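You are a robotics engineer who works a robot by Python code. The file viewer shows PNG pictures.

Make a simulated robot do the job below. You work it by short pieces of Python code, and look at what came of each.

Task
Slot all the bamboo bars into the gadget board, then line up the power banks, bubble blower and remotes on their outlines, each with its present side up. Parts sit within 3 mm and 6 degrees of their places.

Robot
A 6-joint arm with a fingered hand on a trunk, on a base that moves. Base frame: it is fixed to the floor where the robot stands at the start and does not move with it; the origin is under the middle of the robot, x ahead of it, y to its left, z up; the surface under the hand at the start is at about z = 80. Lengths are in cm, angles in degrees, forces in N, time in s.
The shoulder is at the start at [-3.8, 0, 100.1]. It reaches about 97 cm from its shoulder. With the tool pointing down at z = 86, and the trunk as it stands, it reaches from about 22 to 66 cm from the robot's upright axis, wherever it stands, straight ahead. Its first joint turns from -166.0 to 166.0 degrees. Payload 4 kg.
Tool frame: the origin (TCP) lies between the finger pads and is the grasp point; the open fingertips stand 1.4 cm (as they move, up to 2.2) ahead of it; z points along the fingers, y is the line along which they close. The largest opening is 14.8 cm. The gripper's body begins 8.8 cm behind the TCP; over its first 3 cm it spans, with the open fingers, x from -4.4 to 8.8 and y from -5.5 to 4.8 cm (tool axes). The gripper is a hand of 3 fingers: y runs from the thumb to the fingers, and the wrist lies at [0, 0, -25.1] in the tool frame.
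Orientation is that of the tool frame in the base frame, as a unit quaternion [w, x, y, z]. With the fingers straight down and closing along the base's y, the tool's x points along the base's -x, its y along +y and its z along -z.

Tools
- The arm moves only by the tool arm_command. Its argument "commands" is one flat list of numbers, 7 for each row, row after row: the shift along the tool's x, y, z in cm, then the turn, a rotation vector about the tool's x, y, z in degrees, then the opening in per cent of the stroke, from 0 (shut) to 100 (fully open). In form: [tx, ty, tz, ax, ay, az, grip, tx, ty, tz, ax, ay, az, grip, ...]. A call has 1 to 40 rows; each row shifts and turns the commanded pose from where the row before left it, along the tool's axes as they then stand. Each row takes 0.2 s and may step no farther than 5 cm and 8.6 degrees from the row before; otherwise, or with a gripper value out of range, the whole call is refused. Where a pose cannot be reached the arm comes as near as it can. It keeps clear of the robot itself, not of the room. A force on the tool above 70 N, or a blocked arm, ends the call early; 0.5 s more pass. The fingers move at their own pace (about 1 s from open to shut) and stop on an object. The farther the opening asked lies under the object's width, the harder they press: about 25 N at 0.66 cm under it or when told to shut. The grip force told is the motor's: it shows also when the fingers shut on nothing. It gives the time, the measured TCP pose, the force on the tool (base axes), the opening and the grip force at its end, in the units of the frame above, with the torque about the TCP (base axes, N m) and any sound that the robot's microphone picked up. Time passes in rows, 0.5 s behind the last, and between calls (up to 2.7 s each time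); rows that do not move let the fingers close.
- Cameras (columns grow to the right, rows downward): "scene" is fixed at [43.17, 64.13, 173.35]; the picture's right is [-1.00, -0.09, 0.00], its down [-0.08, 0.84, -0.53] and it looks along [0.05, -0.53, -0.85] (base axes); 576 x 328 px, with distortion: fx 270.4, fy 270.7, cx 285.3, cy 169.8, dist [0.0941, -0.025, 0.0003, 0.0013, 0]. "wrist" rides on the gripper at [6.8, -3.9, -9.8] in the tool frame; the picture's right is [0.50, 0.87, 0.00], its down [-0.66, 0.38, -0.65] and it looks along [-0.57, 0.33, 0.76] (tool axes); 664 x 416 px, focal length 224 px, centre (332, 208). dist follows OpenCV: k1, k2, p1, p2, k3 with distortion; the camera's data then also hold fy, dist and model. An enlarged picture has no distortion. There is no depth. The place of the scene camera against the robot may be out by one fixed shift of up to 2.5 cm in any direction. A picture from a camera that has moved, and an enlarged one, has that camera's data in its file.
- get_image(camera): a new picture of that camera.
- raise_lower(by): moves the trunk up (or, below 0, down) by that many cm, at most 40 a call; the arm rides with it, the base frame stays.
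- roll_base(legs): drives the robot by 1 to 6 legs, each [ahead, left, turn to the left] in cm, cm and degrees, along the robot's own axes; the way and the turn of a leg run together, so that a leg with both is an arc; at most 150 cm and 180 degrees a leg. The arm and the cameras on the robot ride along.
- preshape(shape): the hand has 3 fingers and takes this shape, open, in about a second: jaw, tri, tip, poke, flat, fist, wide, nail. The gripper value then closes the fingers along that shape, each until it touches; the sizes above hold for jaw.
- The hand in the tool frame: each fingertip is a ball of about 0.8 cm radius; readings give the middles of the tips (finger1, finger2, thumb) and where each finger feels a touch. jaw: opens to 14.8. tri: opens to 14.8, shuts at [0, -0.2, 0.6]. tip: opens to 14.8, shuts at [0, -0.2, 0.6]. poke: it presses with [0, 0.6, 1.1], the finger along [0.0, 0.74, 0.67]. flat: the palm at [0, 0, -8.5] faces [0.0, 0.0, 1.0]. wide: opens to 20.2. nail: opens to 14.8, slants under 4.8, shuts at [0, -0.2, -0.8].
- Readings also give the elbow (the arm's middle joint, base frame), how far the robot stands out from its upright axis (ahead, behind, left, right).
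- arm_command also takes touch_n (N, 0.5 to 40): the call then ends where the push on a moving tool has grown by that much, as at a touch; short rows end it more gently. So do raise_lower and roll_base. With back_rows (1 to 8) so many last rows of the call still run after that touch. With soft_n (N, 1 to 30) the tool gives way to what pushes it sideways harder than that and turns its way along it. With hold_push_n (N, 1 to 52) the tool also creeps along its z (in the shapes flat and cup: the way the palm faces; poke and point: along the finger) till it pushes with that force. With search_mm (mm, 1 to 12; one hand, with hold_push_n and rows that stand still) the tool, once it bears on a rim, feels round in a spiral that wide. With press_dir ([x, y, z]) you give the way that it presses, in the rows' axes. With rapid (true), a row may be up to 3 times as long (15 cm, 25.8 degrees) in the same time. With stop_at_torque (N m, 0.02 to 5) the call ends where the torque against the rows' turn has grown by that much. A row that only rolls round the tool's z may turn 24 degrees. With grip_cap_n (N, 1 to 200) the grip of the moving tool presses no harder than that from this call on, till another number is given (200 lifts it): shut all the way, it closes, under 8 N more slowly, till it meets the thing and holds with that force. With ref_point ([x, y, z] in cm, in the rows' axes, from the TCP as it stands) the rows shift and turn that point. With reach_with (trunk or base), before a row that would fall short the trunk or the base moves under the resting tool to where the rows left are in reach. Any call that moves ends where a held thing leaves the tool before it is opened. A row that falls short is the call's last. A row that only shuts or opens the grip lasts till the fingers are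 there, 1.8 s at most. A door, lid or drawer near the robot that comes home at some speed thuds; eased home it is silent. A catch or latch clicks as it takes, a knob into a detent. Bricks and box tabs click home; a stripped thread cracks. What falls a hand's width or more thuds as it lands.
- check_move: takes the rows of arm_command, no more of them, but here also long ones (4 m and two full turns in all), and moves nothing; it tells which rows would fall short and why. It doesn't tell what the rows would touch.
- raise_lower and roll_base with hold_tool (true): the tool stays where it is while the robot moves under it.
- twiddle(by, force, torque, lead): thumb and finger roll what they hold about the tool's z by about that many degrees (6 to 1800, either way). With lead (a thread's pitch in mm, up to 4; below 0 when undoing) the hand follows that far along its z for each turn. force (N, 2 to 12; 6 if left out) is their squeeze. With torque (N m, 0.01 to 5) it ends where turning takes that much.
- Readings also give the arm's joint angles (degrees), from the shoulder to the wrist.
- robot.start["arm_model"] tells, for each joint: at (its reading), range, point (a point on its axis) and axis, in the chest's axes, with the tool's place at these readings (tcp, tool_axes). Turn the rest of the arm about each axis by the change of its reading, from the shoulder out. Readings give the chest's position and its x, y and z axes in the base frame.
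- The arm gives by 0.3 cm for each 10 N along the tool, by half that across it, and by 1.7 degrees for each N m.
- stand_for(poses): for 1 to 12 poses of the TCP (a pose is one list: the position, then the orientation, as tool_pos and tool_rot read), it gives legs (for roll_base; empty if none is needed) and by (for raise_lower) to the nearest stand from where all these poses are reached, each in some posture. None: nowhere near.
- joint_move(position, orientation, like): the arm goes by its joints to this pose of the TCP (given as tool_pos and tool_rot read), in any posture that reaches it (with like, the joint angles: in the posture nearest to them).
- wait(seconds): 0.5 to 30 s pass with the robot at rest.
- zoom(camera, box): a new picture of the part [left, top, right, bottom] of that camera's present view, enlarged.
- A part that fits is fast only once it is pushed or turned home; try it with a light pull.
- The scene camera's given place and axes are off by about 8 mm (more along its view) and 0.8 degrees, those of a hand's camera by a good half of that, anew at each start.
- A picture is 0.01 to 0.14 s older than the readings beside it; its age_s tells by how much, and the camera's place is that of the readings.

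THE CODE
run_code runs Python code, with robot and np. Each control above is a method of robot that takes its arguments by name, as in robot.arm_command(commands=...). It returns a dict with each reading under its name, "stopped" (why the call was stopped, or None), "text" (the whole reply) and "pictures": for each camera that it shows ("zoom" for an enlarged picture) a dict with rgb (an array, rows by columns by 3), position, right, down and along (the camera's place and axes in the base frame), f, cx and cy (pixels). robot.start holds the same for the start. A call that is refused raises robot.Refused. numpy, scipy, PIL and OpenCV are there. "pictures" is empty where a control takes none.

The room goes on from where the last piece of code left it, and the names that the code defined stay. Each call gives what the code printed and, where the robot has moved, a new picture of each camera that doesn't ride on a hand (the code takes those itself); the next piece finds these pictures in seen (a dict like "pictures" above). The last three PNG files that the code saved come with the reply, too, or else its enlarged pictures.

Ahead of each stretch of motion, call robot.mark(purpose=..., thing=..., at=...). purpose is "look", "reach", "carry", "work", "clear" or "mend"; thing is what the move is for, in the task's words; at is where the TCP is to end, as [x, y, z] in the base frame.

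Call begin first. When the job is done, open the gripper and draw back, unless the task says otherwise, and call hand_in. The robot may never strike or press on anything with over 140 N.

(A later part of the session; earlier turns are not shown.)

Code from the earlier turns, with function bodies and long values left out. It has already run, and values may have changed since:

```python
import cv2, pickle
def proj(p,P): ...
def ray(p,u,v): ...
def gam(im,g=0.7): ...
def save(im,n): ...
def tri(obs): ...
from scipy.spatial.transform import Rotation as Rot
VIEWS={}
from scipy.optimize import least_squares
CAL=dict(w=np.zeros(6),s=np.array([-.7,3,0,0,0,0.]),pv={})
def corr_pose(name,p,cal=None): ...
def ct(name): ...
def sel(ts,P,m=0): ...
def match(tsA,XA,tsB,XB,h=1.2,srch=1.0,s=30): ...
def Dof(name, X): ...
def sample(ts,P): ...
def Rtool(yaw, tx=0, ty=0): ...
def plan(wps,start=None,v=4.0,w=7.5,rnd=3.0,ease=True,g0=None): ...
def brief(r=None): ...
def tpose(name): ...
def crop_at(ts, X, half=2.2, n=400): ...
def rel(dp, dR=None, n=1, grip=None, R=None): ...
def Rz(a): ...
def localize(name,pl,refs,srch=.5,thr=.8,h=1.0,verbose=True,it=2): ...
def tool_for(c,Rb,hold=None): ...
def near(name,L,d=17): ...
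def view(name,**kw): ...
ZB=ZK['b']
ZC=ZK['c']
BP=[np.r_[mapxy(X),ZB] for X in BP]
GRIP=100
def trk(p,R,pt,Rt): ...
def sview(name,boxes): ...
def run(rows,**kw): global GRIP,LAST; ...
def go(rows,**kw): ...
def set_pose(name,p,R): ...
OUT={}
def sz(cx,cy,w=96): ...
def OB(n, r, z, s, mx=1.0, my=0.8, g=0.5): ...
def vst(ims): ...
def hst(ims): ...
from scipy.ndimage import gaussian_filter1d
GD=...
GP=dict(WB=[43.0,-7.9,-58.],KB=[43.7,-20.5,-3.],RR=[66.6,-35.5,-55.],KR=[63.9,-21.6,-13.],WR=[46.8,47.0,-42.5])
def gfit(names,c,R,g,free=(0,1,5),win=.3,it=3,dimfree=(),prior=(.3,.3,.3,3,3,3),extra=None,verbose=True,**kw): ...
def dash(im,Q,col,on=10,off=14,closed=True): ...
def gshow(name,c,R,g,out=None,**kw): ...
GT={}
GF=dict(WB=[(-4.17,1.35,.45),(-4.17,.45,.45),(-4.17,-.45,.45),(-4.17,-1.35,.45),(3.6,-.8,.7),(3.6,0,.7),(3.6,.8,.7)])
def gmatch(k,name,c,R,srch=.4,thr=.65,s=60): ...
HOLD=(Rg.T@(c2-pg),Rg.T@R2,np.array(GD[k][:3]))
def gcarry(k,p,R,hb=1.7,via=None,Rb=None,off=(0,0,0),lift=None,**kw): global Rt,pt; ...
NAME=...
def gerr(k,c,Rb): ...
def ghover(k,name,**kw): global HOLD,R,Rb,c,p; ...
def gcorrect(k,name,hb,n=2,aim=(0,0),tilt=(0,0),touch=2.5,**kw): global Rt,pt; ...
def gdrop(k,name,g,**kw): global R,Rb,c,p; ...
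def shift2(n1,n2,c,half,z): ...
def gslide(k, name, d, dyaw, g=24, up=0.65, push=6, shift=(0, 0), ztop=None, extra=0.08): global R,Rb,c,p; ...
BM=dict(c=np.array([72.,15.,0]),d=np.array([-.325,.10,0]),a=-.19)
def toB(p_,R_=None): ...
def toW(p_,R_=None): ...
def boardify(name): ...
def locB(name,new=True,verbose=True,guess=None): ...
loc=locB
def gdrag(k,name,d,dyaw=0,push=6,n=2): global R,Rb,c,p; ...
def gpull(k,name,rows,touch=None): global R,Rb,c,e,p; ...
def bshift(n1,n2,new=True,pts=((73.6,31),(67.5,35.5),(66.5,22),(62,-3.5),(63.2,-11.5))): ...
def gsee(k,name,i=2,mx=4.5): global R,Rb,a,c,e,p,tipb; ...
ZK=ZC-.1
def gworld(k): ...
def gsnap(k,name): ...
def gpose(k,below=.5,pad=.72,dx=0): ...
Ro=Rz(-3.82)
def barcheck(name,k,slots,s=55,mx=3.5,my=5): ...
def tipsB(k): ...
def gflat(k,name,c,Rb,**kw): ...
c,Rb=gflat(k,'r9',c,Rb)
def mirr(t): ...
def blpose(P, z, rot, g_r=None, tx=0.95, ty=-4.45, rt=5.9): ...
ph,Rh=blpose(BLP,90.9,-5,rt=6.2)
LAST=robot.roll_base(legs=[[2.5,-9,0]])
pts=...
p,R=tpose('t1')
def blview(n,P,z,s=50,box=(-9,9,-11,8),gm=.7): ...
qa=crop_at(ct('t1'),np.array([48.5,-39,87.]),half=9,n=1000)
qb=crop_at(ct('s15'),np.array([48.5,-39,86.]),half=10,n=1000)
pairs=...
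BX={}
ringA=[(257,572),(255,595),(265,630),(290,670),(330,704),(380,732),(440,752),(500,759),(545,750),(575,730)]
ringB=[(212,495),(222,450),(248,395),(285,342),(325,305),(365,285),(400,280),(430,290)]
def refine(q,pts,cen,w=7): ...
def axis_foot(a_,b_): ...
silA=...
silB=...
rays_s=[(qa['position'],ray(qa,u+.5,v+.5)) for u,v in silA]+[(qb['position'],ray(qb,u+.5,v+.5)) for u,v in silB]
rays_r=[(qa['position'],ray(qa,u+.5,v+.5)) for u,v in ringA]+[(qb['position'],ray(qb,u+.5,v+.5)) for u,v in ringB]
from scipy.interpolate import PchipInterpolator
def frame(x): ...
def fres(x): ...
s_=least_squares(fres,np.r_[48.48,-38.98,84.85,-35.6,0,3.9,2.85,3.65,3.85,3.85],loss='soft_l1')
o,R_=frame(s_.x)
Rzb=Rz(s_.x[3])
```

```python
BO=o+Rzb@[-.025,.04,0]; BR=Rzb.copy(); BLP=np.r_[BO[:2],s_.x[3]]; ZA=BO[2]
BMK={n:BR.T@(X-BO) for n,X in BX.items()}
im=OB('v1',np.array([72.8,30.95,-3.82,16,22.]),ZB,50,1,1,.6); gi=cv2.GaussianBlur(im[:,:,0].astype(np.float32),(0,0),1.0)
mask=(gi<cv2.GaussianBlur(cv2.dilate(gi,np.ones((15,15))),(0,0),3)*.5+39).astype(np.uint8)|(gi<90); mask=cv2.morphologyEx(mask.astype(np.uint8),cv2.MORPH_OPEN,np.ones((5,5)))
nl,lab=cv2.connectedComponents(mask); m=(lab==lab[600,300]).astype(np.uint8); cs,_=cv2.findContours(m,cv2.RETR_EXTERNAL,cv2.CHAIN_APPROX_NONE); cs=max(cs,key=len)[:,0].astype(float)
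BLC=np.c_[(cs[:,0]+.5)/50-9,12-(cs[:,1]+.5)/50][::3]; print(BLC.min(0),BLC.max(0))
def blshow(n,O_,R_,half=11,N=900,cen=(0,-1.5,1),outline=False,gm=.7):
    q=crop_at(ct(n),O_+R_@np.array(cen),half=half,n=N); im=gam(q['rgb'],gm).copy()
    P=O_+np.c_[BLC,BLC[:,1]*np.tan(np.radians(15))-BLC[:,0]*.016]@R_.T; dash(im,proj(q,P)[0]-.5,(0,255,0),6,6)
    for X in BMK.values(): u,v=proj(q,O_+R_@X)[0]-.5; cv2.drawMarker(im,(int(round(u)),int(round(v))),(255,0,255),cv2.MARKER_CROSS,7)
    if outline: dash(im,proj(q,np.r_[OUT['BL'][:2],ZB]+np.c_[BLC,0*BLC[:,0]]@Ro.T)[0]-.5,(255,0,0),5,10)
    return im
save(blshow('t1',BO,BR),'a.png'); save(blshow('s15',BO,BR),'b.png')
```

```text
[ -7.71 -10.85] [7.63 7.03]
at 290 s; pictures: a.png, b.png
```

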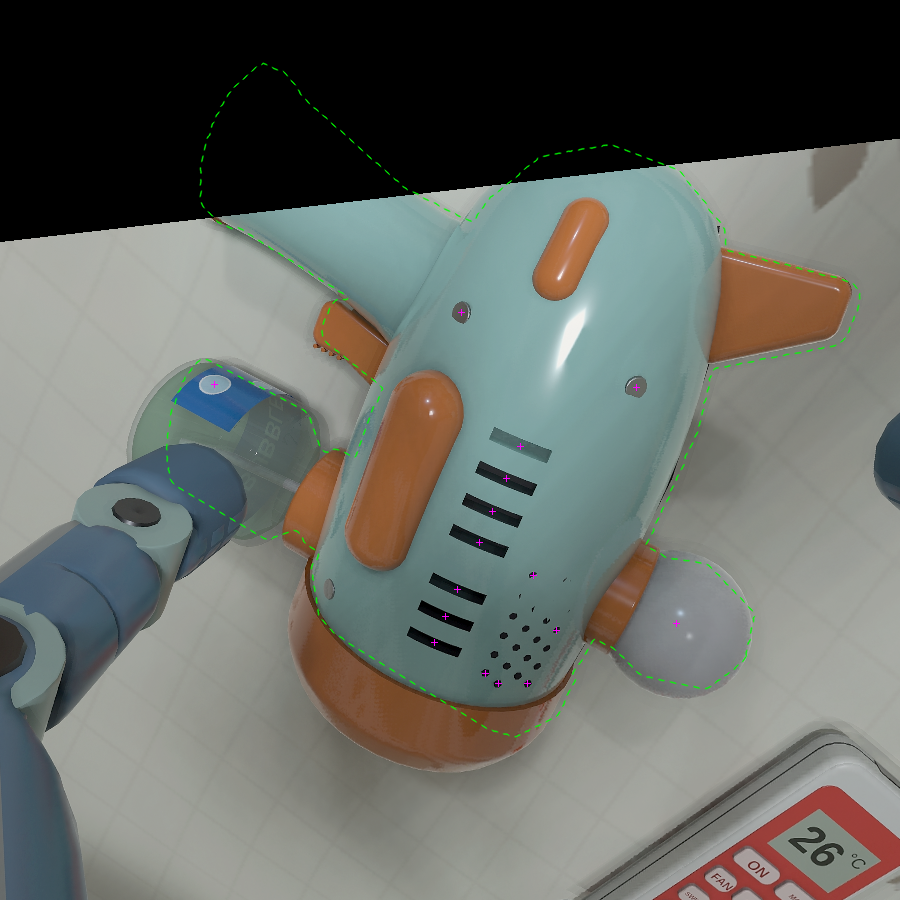

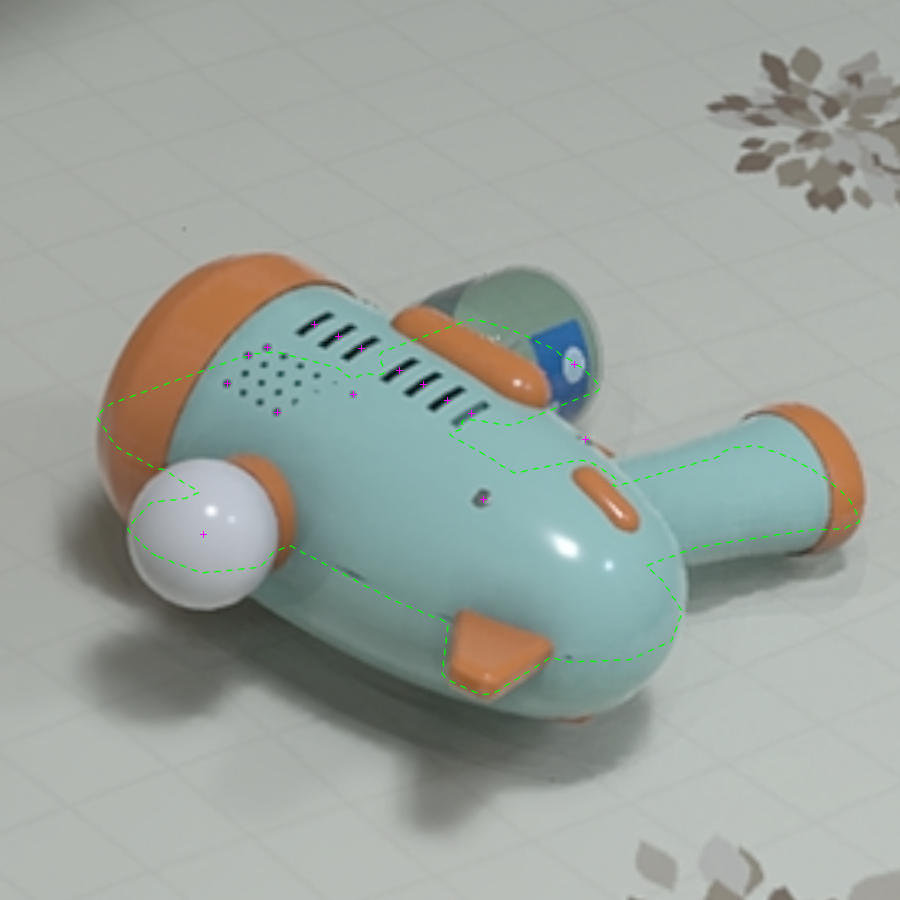

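```python
k='BL'
Rg=Rtool(BLP[2]+180-3.5); pg=BO+BR@[1.5,1.55,-.22+.6]
rows,D=plan([(pg+[0,0,4.2],Rg,59,1.2),(pg+[0,0,2],Rg,58.5,.7),(pg,Rg,58.5,.5)],start=(p,R),rnd=.8); print(len(rows))
run(rows,touch_n=3); brief()
def bpatch(name,O_,R_,X,half,s=60):
    n=np.array([0,X[1],X[2]]); n/=np.linalg.norm(n); n[0]=-.17 if X[0]<-3 else 0; n/=np.linalg.norm(n); e1=np.array([1.,0,0]); e1-=n*(e1@n); e1/=np.linalg.norm(e1); e2=np.cross(n,e1)
    m=int(round(2*half*s)); t=(np.arange(m)+.5-m/2)/s
    P=O_+(X+t[None,:,None]*e1+t[:,None,None]*e2-(t**2/7.8)[:,None,None]*n)@R_.T
    tt=sel(ct(name),P[::m//2,::m//2].reshape(-1,3),30)
    if not len(tt): return None,e1,e2
    I,ok=sample(tt,P)
    if not ok.all(): return None,e1,e2
    I=np.log(I.astype(np.float32).mean(2)+15); return (cv2.GaussianBlur(I,(0,0),1.5)-cv2.GaussianBlur(I,(0,0),12)).astype(np.float32),e1,e2
BT=('t1',BO.copy(),BR.copy()); BFE=dict(sc1=.4,sc2=.4,v1=.9,v2=.9,v4=.9,v5=.9,v7=.9,h0=.4,h1=.5,h3=.5,h4=.5)
def btrack(name,O_,R_,prior=(.5,.5,.5,2,2,3),free=(0,1,2,3,4,5),srch=.5,verbose=True,s=60,thr=.6):
    O0_,R0_=O_.copy(),R_.copy(); C=ct(name)[0]['position']
    for it in range(4):
        ms=[]; sr=srch if it==0 else .25 if it==1 else .15
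        for n,h in BFE.items():
            if it==0 and n[0]=='h': continue
            X=BMK[n]; a_,e1,e2=bpatch(*BT,X,h+sr); b_,_,_=bpatch(name,O_,R_,X,h+sr)
            if a_ is None or b_ is None: continue
            m_=int(round(sr*s)); cc_=cv2.matchTemplate(b_,a_[m_:-m_,m_:-m_],cv2.TM_CCOEFF_NORMED); _,mx,_,(i,j)=cv2.minMaxLoc(cc_)
            if mx<thr or not(0<i<2*m_ and 0<j<2*m_): continue
            di=.5*(cc_[j,i-1]-cc_[j,i+1])/(cc_[j,i-1]-2*cc_[j,i]+cc_[j,i+1]); dj=.5*(cc_[j-1,i]-cc_[j+1,i])/(cc_[j-1,i]-2*cc_[j,i]+cc_[j+1,i])
            d=O_+R_@(X+e1*(i+di-m_)/s+e2*(j+dj-m_)/s)-C; ms.append((X,d/np.linalg.norm(d),n))
        if len(ms)<2: print('lost'); return O_,R_
        def pose(y):
            x=np.zeros(6); x[list(free)]=y; return O_+x[:3],R_@Rot.from_rotvec(np.radians(x[3:])).as_matrix()
        def f(y):
            a_,b_=pose(y); r=np.concatenate([np.cross(a_+b_@X-C,d) for X,d,_ in ms])/(.012 if it else .04); r=np.sign(r)*np.sqrt(9*np.log1p(r*r/9))
            return np.r_[r,np.r_[a_-O0_,np.degrees(Rot.from_matrix(R0_.T@b_).as_rotvec())]/prior]
        sol=least_squares(f,np.zeros(len(free))); O_,R_=pose(sol.x)
    if verbose: print(name,[m[2] for m in ms],'rms',round(float(np.sqrt(np.mean(sol.fun[:-6]**2))*.012),3),O_.round(3),Rot.from_matrix(R_).as_euler('ZYX',degrees=True).round(2))
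    return O_,R_
view('t2'); set_pose('t2',pg,Rg); O2,R2=btrack('t2',BO,BR,prior=(.4,.4,.4,.3,.3,.6))
dR=BR@R2.T; p,R=BO+dR@(pg-O2),dR@Rg; set_pose('t2',p,R); trk(p,R,pg,Rg)
print([(BR.T@(p+R@np.array(t)-BO)).round(2) for t in LAST['fingertips']])
save(blshow('t2',BO,BR,half=12,N=1000),'a.png')
```

```text
10
t 293.5 stop None p [ 50.64 -38.48  85.2 ] F [-0.4, 0.5, 0.3] M [0.01, -0.05, -0.02] gap 11.93 ff 0.0 tips [[5.82, 3.41, 0.65], [-5.76, 3.37, 0.55], [0.04, -6.74, 0.53]] {}
t2 ['sc1', 'sc2', 'v1', 'v2', 'v4', 'v5', 'v7', 'h0', 'h1', 'h3', 'h4'] rms 0.005 [ 48.32  -38.788  84.681] [-3.711e+01 -1.900e-01 -3.000e-02]
track [ 0.028 -0.019  0.049] [ 0.14  0.13 -0.09]
[array([-4.06,  5.32, -0.2 ]), array([ 7.49,  4.55, -0.14]), array([ 1.07, -5.17, -0.1 ])]
at 294 s; pictures: scene, a.png
```

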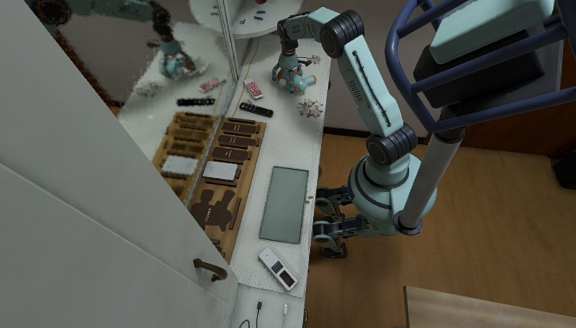

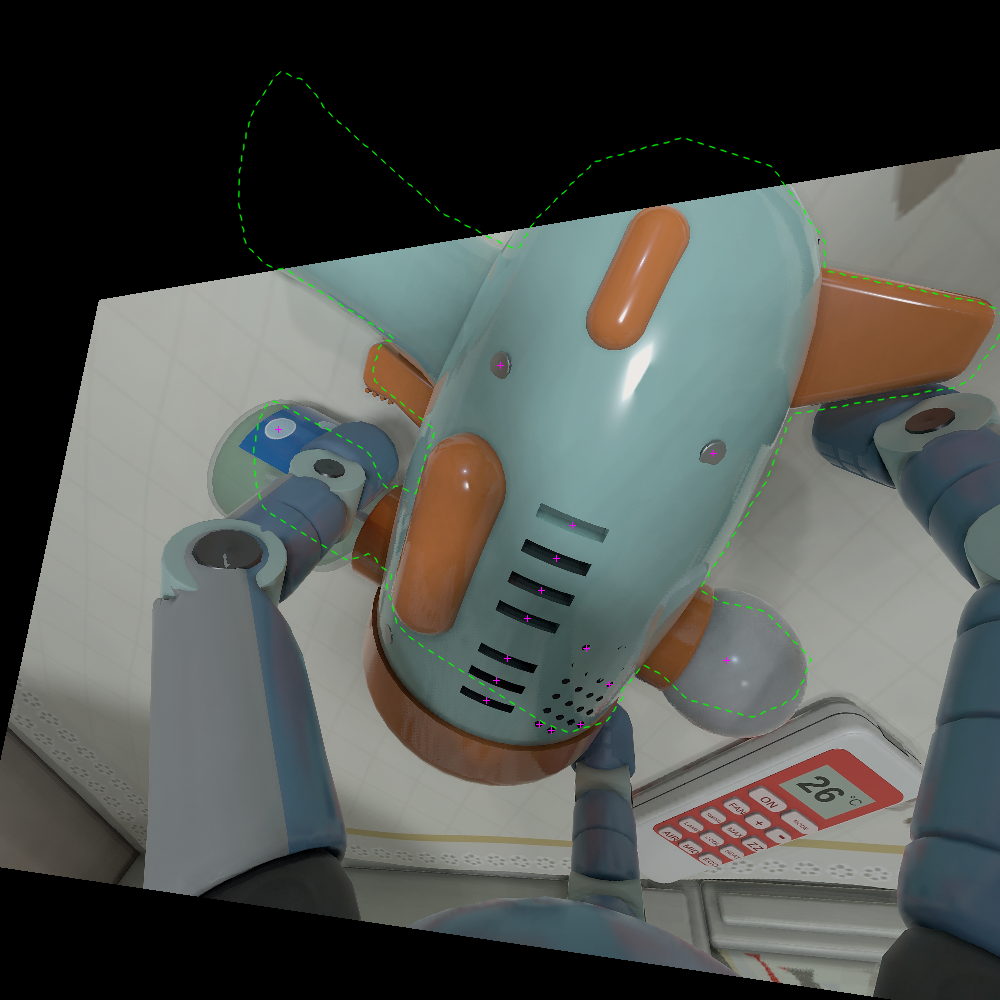

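```python
d=BR@[0,-.15,-.1]
run(rel(d,None,1,52,R=R)+[[0]*6+[22]]*3,grip_cap_n=18); brief(); p=p+d
def binhand(name,p,R,O_,R_,show=True,**kw):
    global HOLD
    view(name); set_pose(name,p,R); O2,R2=btrack(name,O_,R_,**kw); HOLD=(R.T@(O2-p),R.T@R2,None)
    print('in tool',HOLD[0].round(3),'turn',Rot.from_matrix(R_.T@R2).as_euler('xyz',degrees=True).round(2),'tips',[(R2.T@(p+R@np.array(t)-O2)).round(2) for t in LAST['fingertips']])
    if show: save(blshow(name,O2,R2,half=12,N=900),'a.png')
    return O2,R2
O2,R2=binhand('t3',p,R,BO,BR,srch=.7)
```

```text
t 295.1 stop None p [ 50.56 -38.67  84.95] F [-1.1, -0.9, -0.1] M [-0.05, 0.02, -0.04] gap 8.8 ff 17.7 tips [[3.07, 2.2, 0.57], [-4.47, 3.15, 0.55], [0.05, -6.07, 0.6]] {'touch': [[2.94, 1.65, 0.3], [-4.26, 2.53, 0.59], [0.0, -5.61, 0.0]]}
t3 ['sc1', 'sc2', 'v1', 'v2', 'v4', 'v5', 'v7', 'h0', 'h1', 'h3', 'h4'] rms 0.009 [ 48.126 -39.061  84.947] [-35.01   1.41   0.74]
in tool [ 1.441 -1.834  0.119] turn [0.74 1.41 2.19] tips [array([-1.2 ,  4.17, -0.53]), array([ 6.39,  4.36, -0.35]), array([ 0.97, -4.36, -0.41])]
at 295 s; pictures: scene, a.png
```

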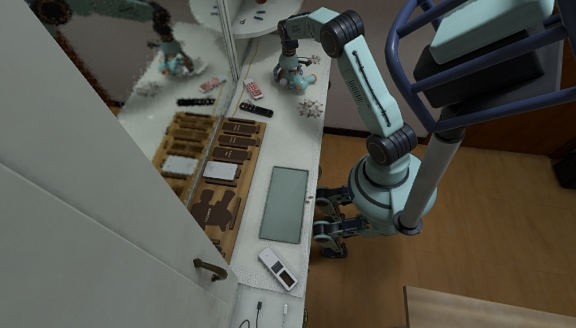

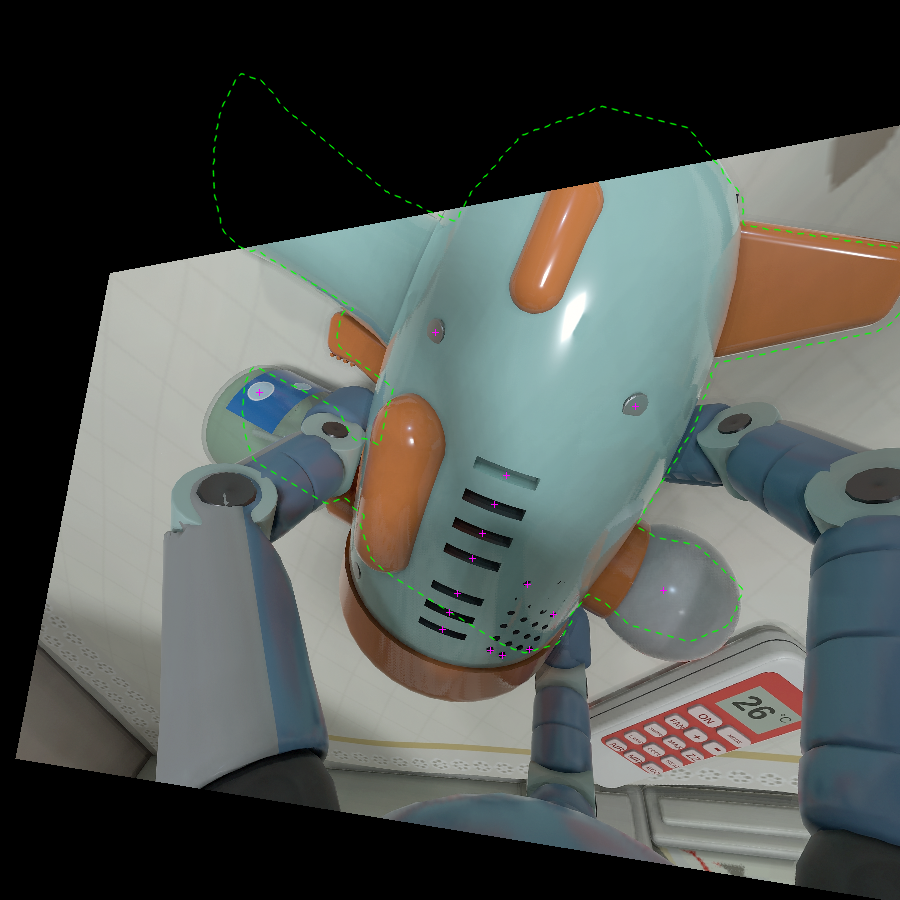

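```python
ZBL=ZA-ZK+ZB  # axis height when it lies on the board
pt,Rt=tool_for(np.r_[OUT[k][:2],ZBL],Ro)
robot.mark(purpose='carry',thing=NAME[k],at=pt.round(1).tolist())
run(rel([0,0,.25],None,1,R=R)+rel([0,0,.75],None,2,R=R)); brief(); p=p+[0,0,1]
O3,R3=binhand('t4',p,R,p+R@HOLD[0],R@HOLD[1],srch=.6)
```

```text
t 296.2 stop None p [ 50.52 -38.67  86.  ] F [-0.6, 0.3, -1.9] M [0.11, -0.05, -0.04] gap 8.79 ff 17.8 tips [[3.07, 2.17, 0.49], [-4.57, 2.98, 0.56], [0.05, -6.07, 0.6]] {'touch': [[3.02, 1.57, 0.41], [-4.44, 2.5, 0.48], [-0.01, -5.74, 0.02]]}
t4 ['sc1', 'sc2', 'v1', 'v2', 'v4', 'v5', 'v7', 'h0', 'h1', 'h3', 'h4'] rms 0.009 [ 48.1   -39.117  85.933] [-35.56   1.36   0.8 ]
in tool [ 1.424 -1.893  0.133] turn [ 0.07 -0.06 -0.55] tips [array([-1.26,  4.19, -0.44]), array([ 6.42,  4.3 , -0.35]), array([ 1.  , -4.29, -0.39])]
at 296 s; pictures: scene, a.png
```

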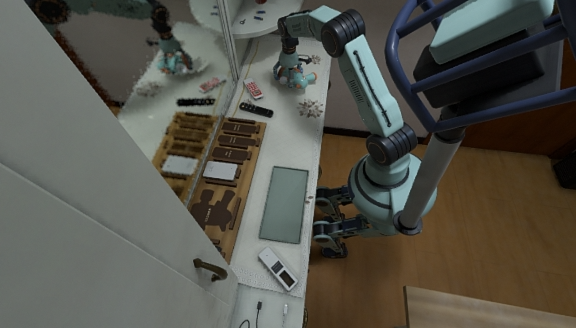

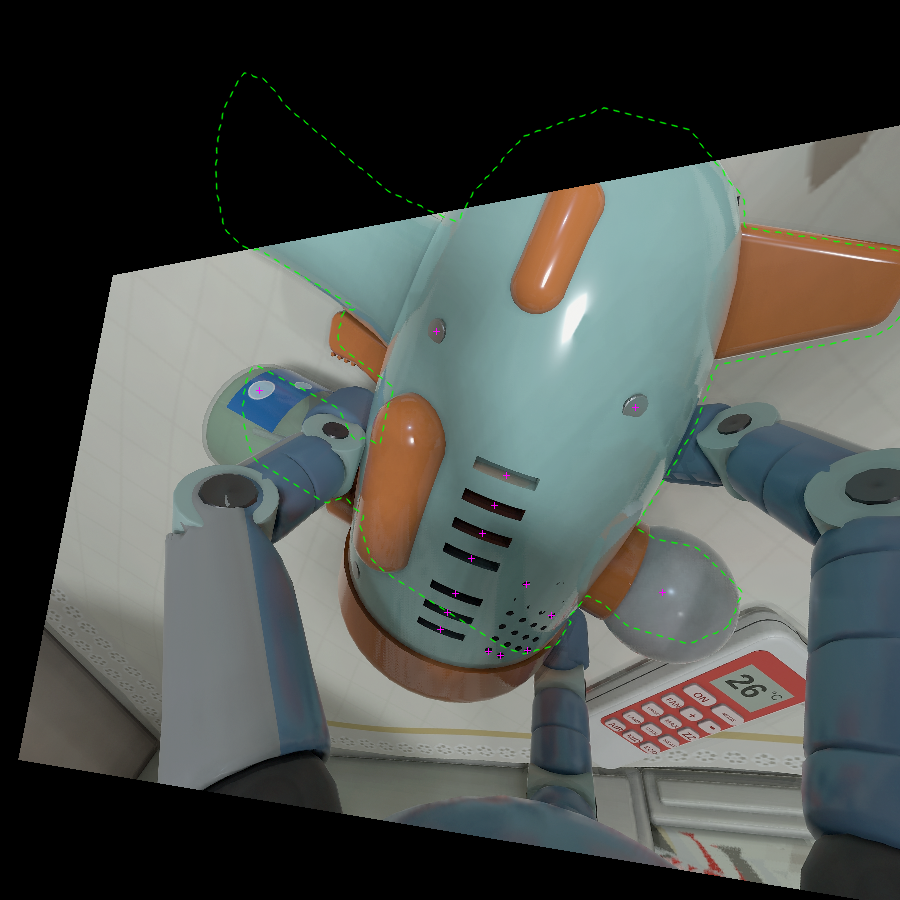

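```python
GD['BL']=[15.3,8,2*(ZA-ZK),1,1]
p,R=toB(p,R)
gcarry(k,p,R,hb=1.8,off=Ro@[-.2,0,0],v=3.8)
def bhover(name,**kw):
    global p,R,c,Rb,HOLD
    p,R=loc(name); trk(p,R,pt,Rt); c,Rb=btrack(name,p+R@HOLD[0],R@HOLD[1],**kw)
    HOLD=(R.T@(c-p),R.T@Rb,None); print('in tool',HOLD[0].round(3)); gerr('BL',c,Rb)
    save(blshow(name,c,Rb,half=16,N=1000,outline=True,gm=.6),'a.png')
bhover('t5')
```

```text
t 301.9 stop None p [74.36 32.51 87.79] F [0.6, -0.3, -2.2] M [0.09, -0.03, 0.0] gap 8.74 ff 17.9 tips [[3.27, 1.92, 0.64], [-4.64, 2.76, 0.53], [0.04, -6.33, 0.49]] {'touch': [[3.11, 1.38, 0.38], [-4.4, 2.33, 0.55], [-0.05, -5.81, -0.12]]}
t5 n 2 corr [ 0.06   0.043 -0.008 -0.017 -0.05   0.214] rms 0.006
track [ 0.225 -0.096 -0.282] [-0.11  0.06  0.04]
t5 ['sc1', 'sc2', 'v1', 'v2', 'v4', 'v5', 'v7', 'h0', 'h1', 'h3', 'h4'] rms 0.007 [72.731 30.714 87.701] [-3.82 -0.26 -0.73]
in tool [ 1.493 -2.059  0.08 ]
BL off (along, left, up) [-0.053 -0.241  1.577] turn [-0.73 -0.26  0.  ]
at 302 s; pictures: scene, a.png
```

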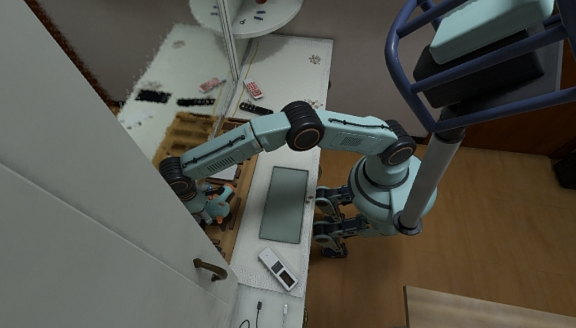

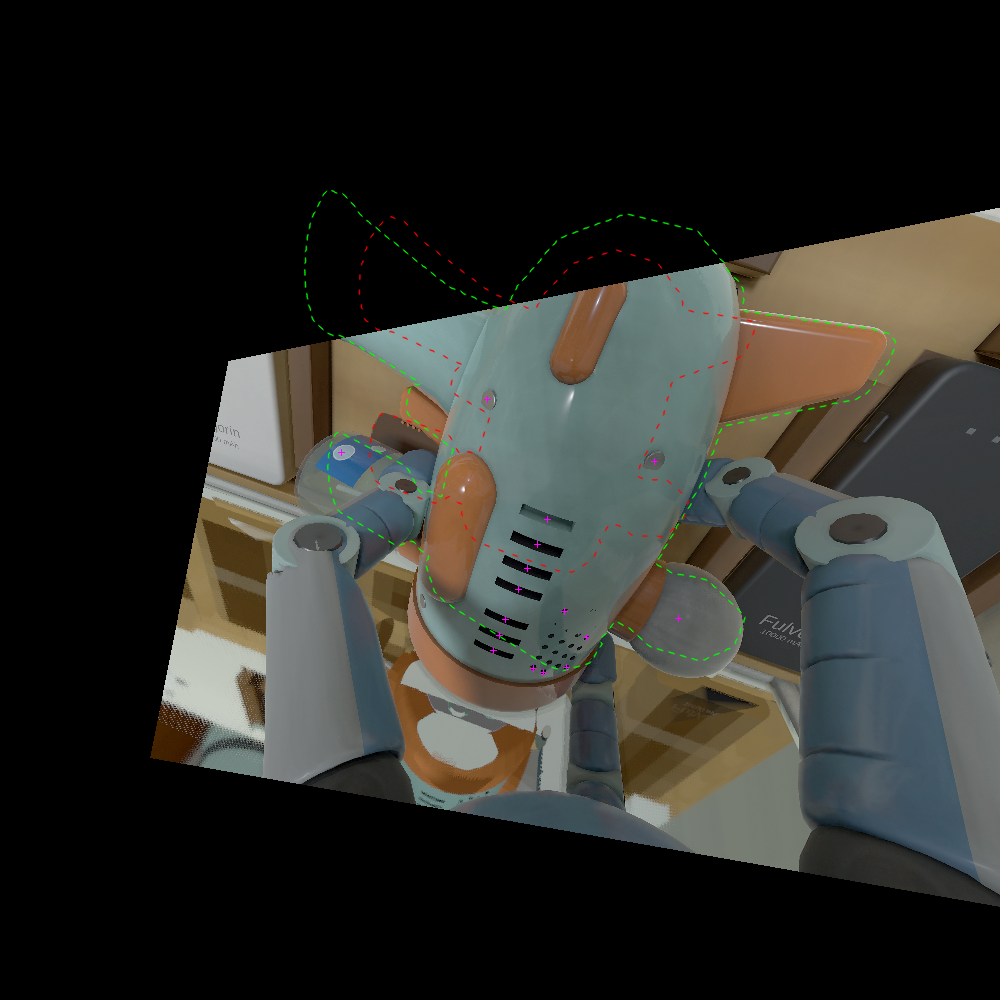

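```python
PL={'WB':(np.r_[OUT['WB'][:2],ZB+GD['WB'][2]/2]+Ro@[-.089,-.023,0],Rz(-3.29)),'KB':(np.r_[OUT['KB'][:2],ZB+GD['KB'][2]/2]+Ro@[.02,-.06,0],Rz(-4.02))}
def loc2(name,new=True,use=None,verbose=True):
    if new: view(name)
    boardify(name); CAL['pv'].setdefault(name,np.zeros(6)); RT={n:ct(n) for n in('v1','v0','s0')}
    for it in range(2):
        ts=ct(name); ob=[]
        for X in near(name,BP)[:40]:
            best=[(sc,Y) for Y,sc in(match(RT[n],X,ts,X,h=.9,srch=.6 if it==0 else .2) for n in RT) if Y is not None and sc>.85]
            if best: ob.append((np.array(X),max(best,key=lambda t:t[0])[1],.015,'p'))
        C=ts[0]['position']
        for k_,(c_,R_) in PL.items():
            if use is not None and k_ not in use: continue
            for l,d,_,mx in gmatch(k_,name,c_,R_,.5 if it==0 else .2,thr=.75):
                X=c_+R_@l; ob.append((X,C+d*(X[2]-C[2])/d[2],.04,k_))
        if len(ob)<2: print('too few'); break
        Xs=np.array([o[0] for o in ob]); ds=np.array([list(Dof(name,o[1]))+[1] for o in ob]); sg=np.array([o[2] for o in ob])
        def f(e):
            cal=dict(CAL); cal['pv']={name:e}; C,R_=corr_pose(name,VIEWS[name]['full'],cal); d=ds@R_.T; Y=C+d*((Xs[:,2]-C[2])/d[:,2])[:,None]
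            r=((Y-Xs)[:,:2]/sg[:,None]).ravel(); r=np.sign(r)*np.sqrt(8*(np.sqrt(1+r*r/4)-1)); return np.r_[r,e[:3]/.2,e[3:]/.15]
        s=least_squares(f,CAL['pv'][name]); CAL['pv'][name]=s.x
    if verbose and len(ob)>1: print(name,{t:sum(o[3]==t for o in ob) for t in set(o[3] for o in ob)},'corr',s.x.round(3),'res',{t:(s.fun[:-6].reshape(-1,2)*sg[:,None])[[o[3]==t for o in ob]].mean(0).round(3).tolist() for t in set(o[3] for o in ob)})
    return tpose(name)
loc=loc2
p,R=loc2('t5',new=False); c,Rb=p+R@HOLD[0],R@HOLD[1]; gerr(k,c,Rb)
save(barcheck('t5','BL',['L5','L6','L8','S5','L4'],s=30,mx=4,my=13),'a.png')
```

```text
t5 {'p': 2, 'KB': 6} corr [ 0.1    0.086 -0.011 -0.147  0.082  0.191] res {'p': [0.002, -0.007], 'KB': [-0.005, 0.014]}
BL off (along, left, up) [-0.037 -0.221  1.559] turn [-0.87 -0.14 -0.02]
at 302 s; pictures: a.png
```

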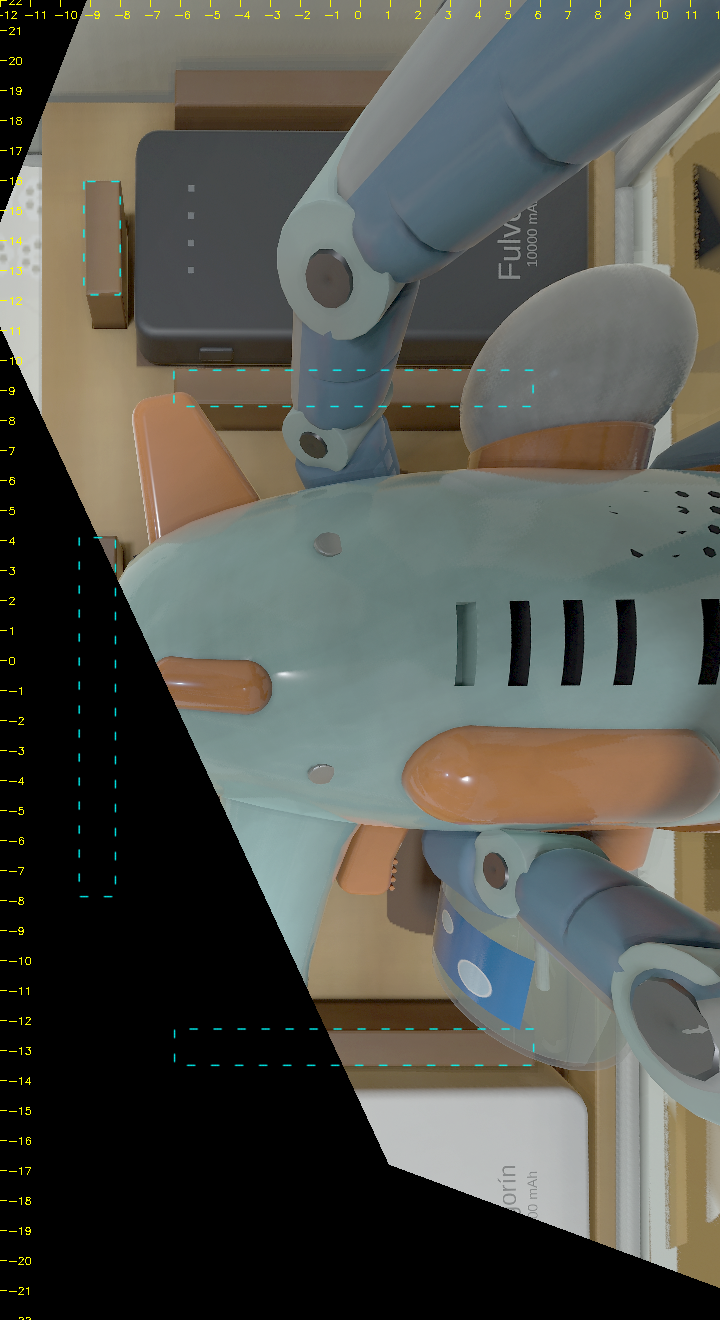

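```python
pt,Rt=tool_for(np.r_[OUT[k][:2],ZBL-.05]+Ro@[-.02,0,0],Ro)
d=pt-p; w=np.degrees(Rot.from_matrix(Rt@R.T).as_rotvec())
run(rel(np.r_[d[:2],-.5],w,2,R=R)+rel([0,0,d[2]+.5+.3],None,2,R=Rt)+rel([0,0,-.3],None,2,R=Rt),touch_n=3); brief(); bhover('t6')
```

```text
>> ["stopped in row 6: the force on the tool changed by as much as was asked; the commanded pose now lies on the row's line, as far along as the tool got"]
t 303.8 stop stopped in row 6: the force on the tool changed by as much as was asked; the commanded pose now lies on the row's line, as far along as the tool got p [74.43 32.84 86.49] F [0.8, 0.2, -1.4] M [0.06, -0.02, 0.01] gap 8.74 ff 17.1 tips [[3.27, 1.92, 0.64], [-4.64, 2.76, 0.53], [0.04, -6.33, 0.49]] {'touch': [[3.07, 1.36, 0.42], [-4.37, 2.35, 0.47], [0.05, -5.81, -0.12]]}
t6 {'p': 1, 'KB': 5} corr [-0.003 -0.027 -0.087 -0.041 -0.018 -0.019] res {'p': [0.007, -0.006], 'KB': [-0.01, 0.009]}
track [-0.037 -0.009  0.226] [-0.16 -0.11 -0.24]
t6 ['sc1', 'sc2', 'v1', 'v2', 'v4', 'v5', 'v7', 'h0', 'h1', 'h3', 'h4'] rms 0.007 [72.732 30.945 86.311] [-4.07 -0.12 -0.17]
in tool [ 1.497 -2.064  0.071]
BL off (along, left, up) [-0.068 -0.01   0.187] turn [-0.17 -0.12 -0.25]
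at 304 s; pictures: scene, a.png
```

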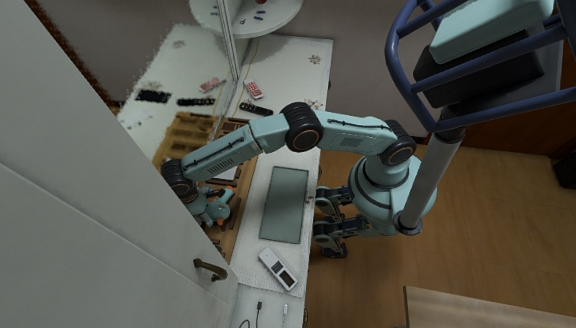

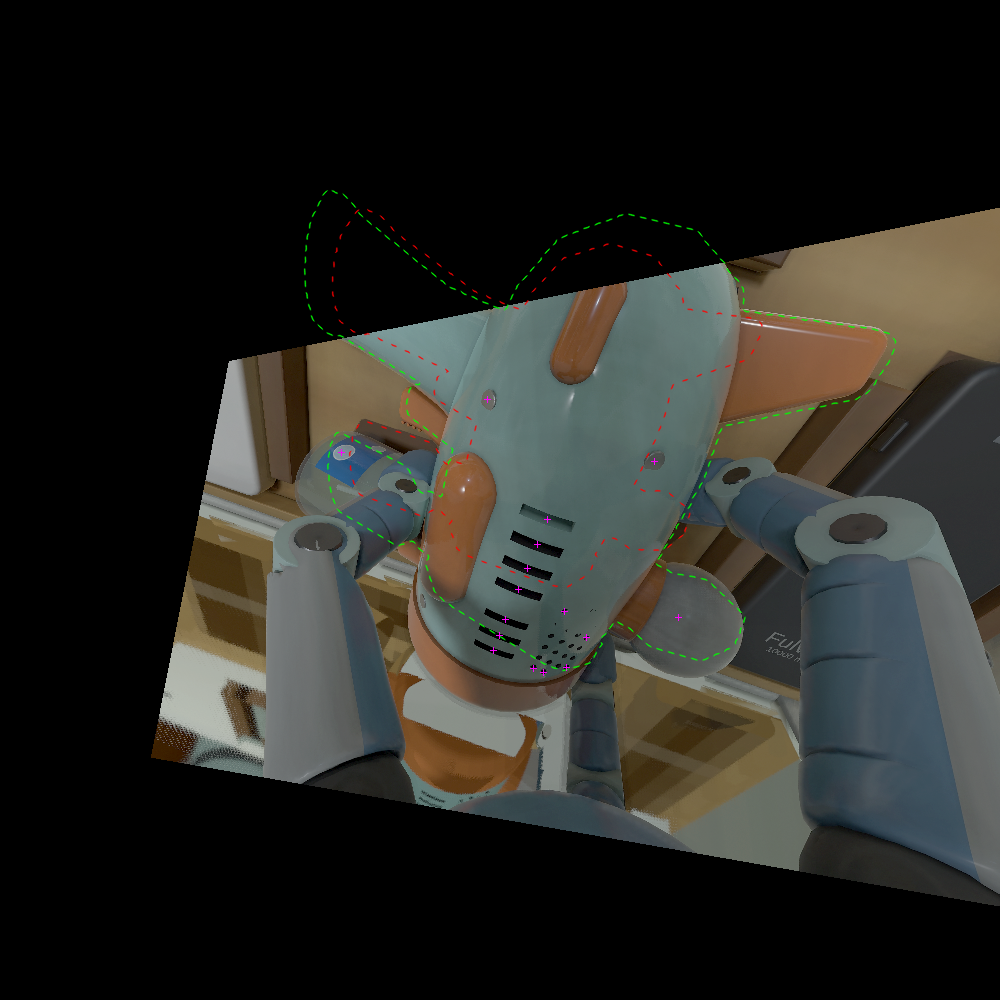

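```python
robot.mark(purpose='clear',thing=NAME[k],at=(p+[0,-.5,6]).round(1).tolist())
run([[0]*6+[61]]); brief()
p,R=loc('t7'); c,Rb=btrack('t7',c-[0,0,.1],Rb,srch=.6); gerr(k,c,Rb)
print([(Rb.T@(p+R@np.array(t)-c)).round(2) for t in LAST['fingertips']])
sview('s16',[sz(212,205),sz(228,175),sz(232,135)])
save(blshow('t7',c,Rb,half=14,N=800,outline=True,gm=.6),'a.png')
```

```text
t 305.2 stop None p [74.25 32.79 86.57] F [0.1, 0.5, -0.4] M [-0.01, 0.01, 0.0] gap 12.41 ff 0.1 tips [[6.1, 3.45, 0.68], [-6.07, 3.46, 0.59], [-0.04, -7.01, 0.52]] {}
t7 {'p': 1, 'KB': 7} corr [ 0.075  0.001 -0.16  -0.047 -0.086  0.041] res {'p': [0.006, -0.005], 'KB': [-0.006, 0.005]}
t7 ['sc1', 'sc2', 'v1', 'v2', 'v4', 'v5', 'v7', 'h0', 'h1', 'h3', 'h4'] rms 0.007 [72.64  30.902 86.297] [-3.96 -0.75  0.09]
BL off (along, left, up) [-0.156 -0.059  0.173] turn [ 0.09 -0.75 -0.14]
[array([-4.08,  5.93, -0.64]), array([ 8.03,  4.82, -0.49]), array([ 1.07, -5.05, -0.37])]
at 305 s; pictures: scene, a.png
```

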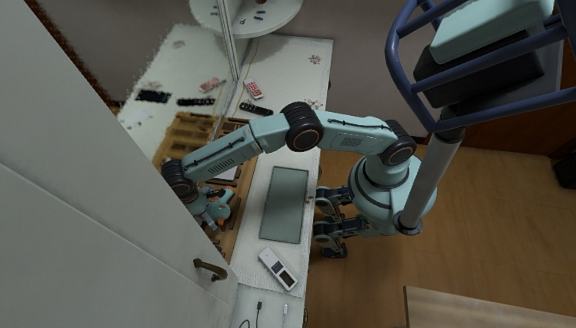

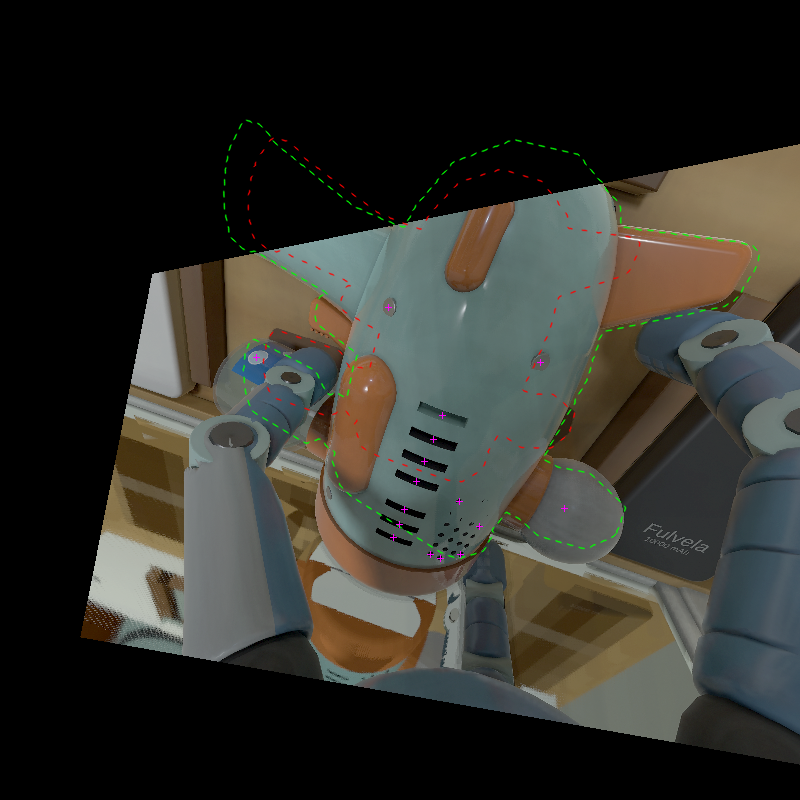

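```python
def sboard(name,verbose=True):
    # fit the board's present shift from a scene view, then move that view into the board's frame
    ob=[]
    for X in BP:
        Y,sc=match(ct('s0'),X,ct(name),toW(X),h=.9,srch=.4)
        if Y is not None and sc>.88: ob.append((X,Y))
    Xs=np.array([o[0] for o in ob]); Ys=np.array([o[1] for o in ob])
    s=least_squares(lambda y:((BM['c']+np.r_[y[:2],0]+(Xs-BM['c'])@Rz(y[2]).T-Ys)[:,:2]).ravel()/.015,np.r_[BM['d'][:2],BM['a']],loss='soft_l1')
    if verbose: print(name,len(ob),'board',s.x.round(3),'was',BM['d'][:2].round(3),round(BM['a'],2),'rms',(np.std(s.fun)*.015).round(3))
    BM['d']=np.r_[s.x[:2],0]; BM['a']=s.x[2]
def sB(name):
    # scene poses get their calibration first, so shift the corrected pose
    V=VIEWS[name]; V['full']=dict(V['full']); V['tiles']=[dict(t) for t in V['tiles']]
    Rc=Rot.from_rotvec(np.radians(CAL['s'][3:])).as_matrix()
    for t in [V['full']]+V['tiles']:
        t['position']=toB(np.array(t['position'])+CAL['s'][:3])-CAL['s'][:3]
        for a in('right','down','along'): t[a]=Rc.T@Rz(-BM['a'])@Rc@np.array(t[a],float)
sboard('s16'); sB('s16')
gflat('WB','s16',*PL['WB'])
save(blshow('s16',c,Rb,half=11,N=1000,outline=True,gm=.6),'a.png')
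```

```text
s16 2 board [-0.266  0.113 -0.213] was [-0.125  0.07 ] -0.07 rms 0.003
s16 feat 3 / 7 rms 0.002 edge res {} [73.188 12.823 82.596] [-3.37  0.    0.  ]
WB off (along, left, up) [ 0.057 -0.033  0.   ] turn [0.   0.   0.45]
at 305 s; pictures: a.png
```

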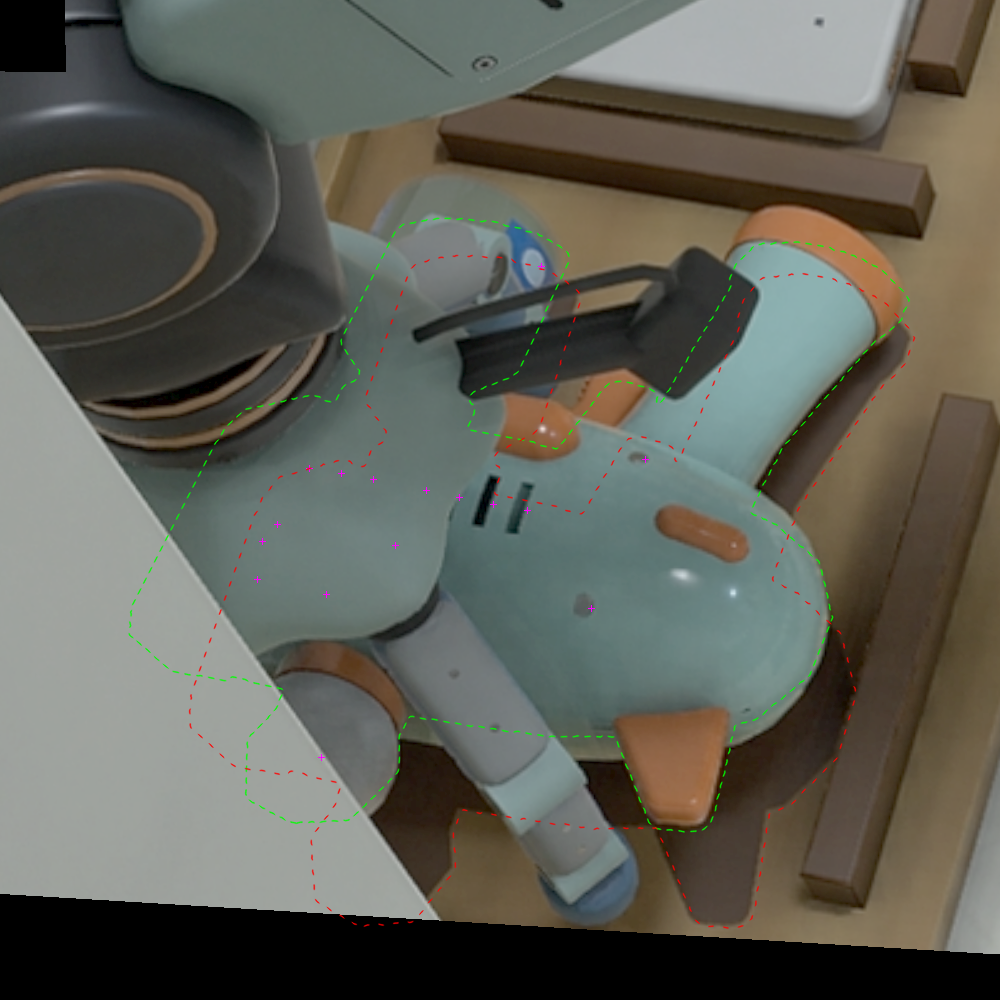

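```python
BLF=(c.copy(),Rb.copy())
ims=[]
for k_,vs in (('RR',['v0','t1','s15']),('KR',['o2','s15','s0']),('WR',['s4','p2','s0'])):
    c_,R_,g_=gfit(vs[:2] if k_!='RR' else vs,*gworld(k_),GD[k_],win=.4,tops=(k_=='RR')); GP[k_]=[c_[0],c_[1],Rot.from_matrix(R_).as_euler('ZYX',degrees=True)[0]]
    ims.append(hst([gshow(n,c_,R_,g_,s=36,mx=1,my=1.8) for n in vs[:2]]))
save(vst(ims),'a.png')
```

```text
{'N': '6/12', 'S': '0/0', 'E': '3/20', 'W': '18/40'} [ 67.393 -35.746  81.321] [-55.19   0.     0.  ] [14.48  4.98  1.72  1.    0.45]
{'N': '3/6', 'S': '3/3', 'E': '26/36', 'W': '19/42'} [ 64.035 -22.081  81.286] [-14.92   0.     0.  ] [16.42  3.8   1.65  1.3   0.45]
{'N': '7/8', 'S': '7/8', 'E': '22/44', 'W': '16/44'} [46.756 46.987 81.431] [-41.85   0.     0.  ] [14.95  4.38  1.94  0.8   0.35]
at 305 s; pictures: a.png
```

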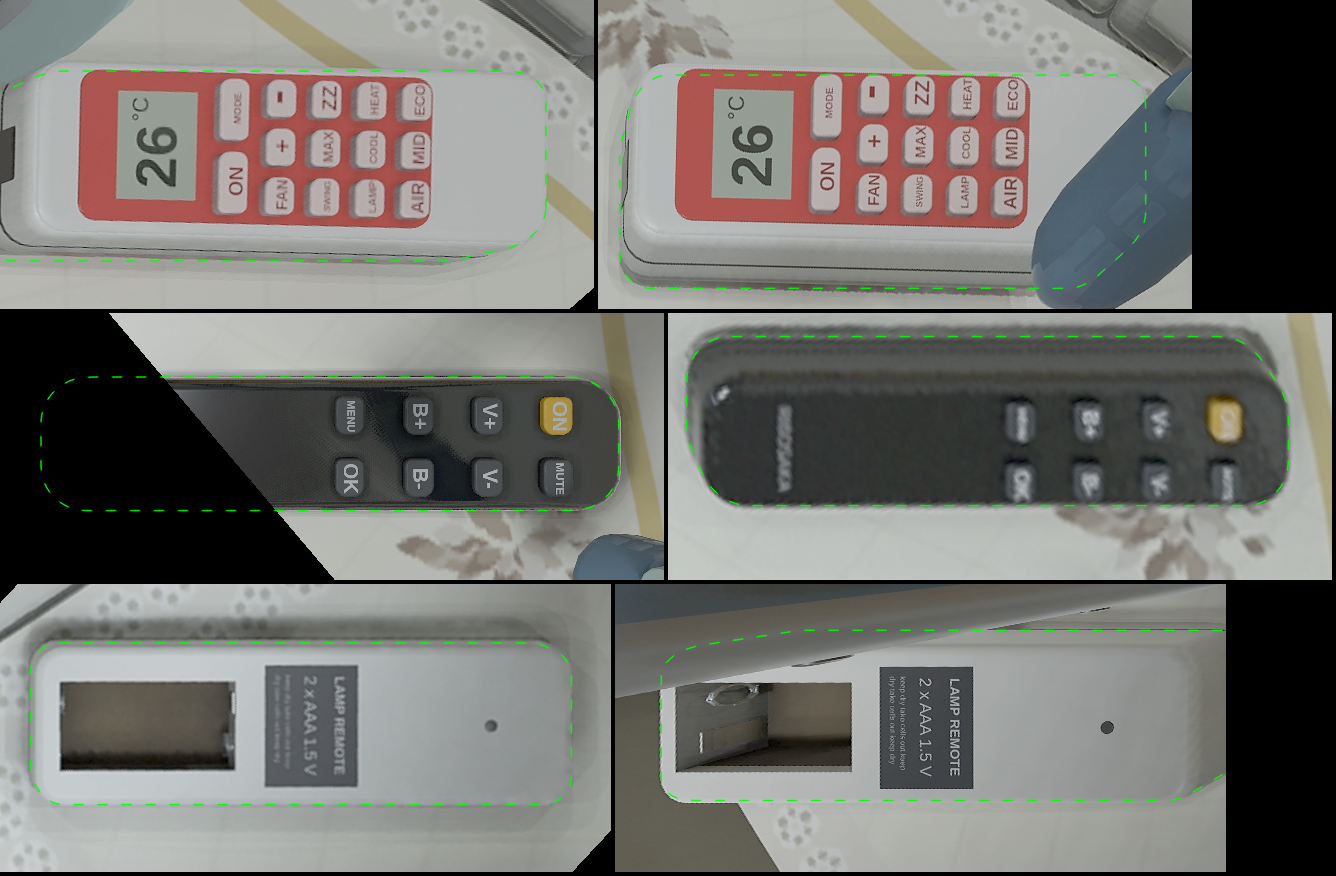

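```python
k='RR'; GP[k]=[*(np.array(GP[k][:2])+.13*Rz(-55.2)[:2,1]),-56.1]
GT[k]=('v0',*gworld(k)); GF[k]=[(-3.9,-.6,.7),(-3.9,.6,.7),(-5.7,1.7,.55),(-5.7,-1.7,.55),(-4.9,1.3,.45),(-2.9,-1.3,.45),(3.2,-1.4,.5,.15),(3.2,1.4,.5,.15),(.7,0,.5,.15)]
pg,Rg,gc=gpose(k,below=.7); print(pg,gc)
p,R=toW(p,R)
robot.mark(purpose='reach',thing=NAME[k],at=pg.round(1).tolist())
up=p+Ro@[-.1,-.15,0]
rows,D=plan([(up+[0,0,1],R,GRIP,.8),(up+[0,0,4.8],R,GRIP,1.5),(up+[-2.5,-2.5,6.6],R,GRIP,2),(np.array([66,8,92.]),Rz(-15)@R,55),(pg+[-1,4,5.5],Rg,44),(pg+[0,0,2.6],Rg,44,1.6)],start=(p,R),rnd=1.2,v=4.5)
print(len(rows)); go(rows); brief()
view('u1'); p,R=gsnap(k,'u1'); trk(p,R,pg+[0,0,2.6],Rg)
c_,R_=gworld(k); gfit(['u1'],c_,R_,GD[k],win=.2,sides='NEW')
save(gshow('u1',c_,R_,GD[k],s=70,gm=.8),'a.png')
sview('s17',[sz(212,205),sz(228,175),sz(232,135)]); sboard('s17'); sB('s17'); gflat('WB','s17',*PL['WB'])
save(blshow('s17',*BLF,half=11,N=1000,outline=True,gm=.6),'b.png')
```

```text
[ 68.38741613 -35.07510086  82.08073662] 34.45544554455446
24
t 310.4 stop None p [ 68.93 -35.15  84.27] F [0.7, -0.9, 0.2] M [0.0, 0.03, -0.04] gap 8.96 ff 0.0 tips [[4.56, 2.66, 0.5], [-4.5, 2.57, 0.58], [-0.1, -5.21, 0.56]] {}
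u1 feat 9 / 9 rms 0.013 edge res {} [ 67.698 -35.7    81.204] [-5.611e+01 -2.800e-01  5.000e-02]
track [ 0.352 -0.056 -0.294] [0.53 0.11 0.61]
{'N': '4/4', 'S': '0/0', 'E': '20/20', 'W': '20/20'} [ 67.519 -35.698  81.321] [-56.61   0.     0.  ] [14.48  4.98  1.72  1.    0.45]
s17 12 board [-0.172  0.101 -0.414] was [-0.266  0.113] -0.21 rms 0.014
s17 feat 7 / 7 rms 0.003 edge res {} [73.102 12.856 82.596] [-2.96  0.    0.  ]
WB off (along, left, up) [-0.031 -0.007  0.   ] turn [0.   0.   0.86]
at 310 s; pictures: scene, a.png, b.png
```

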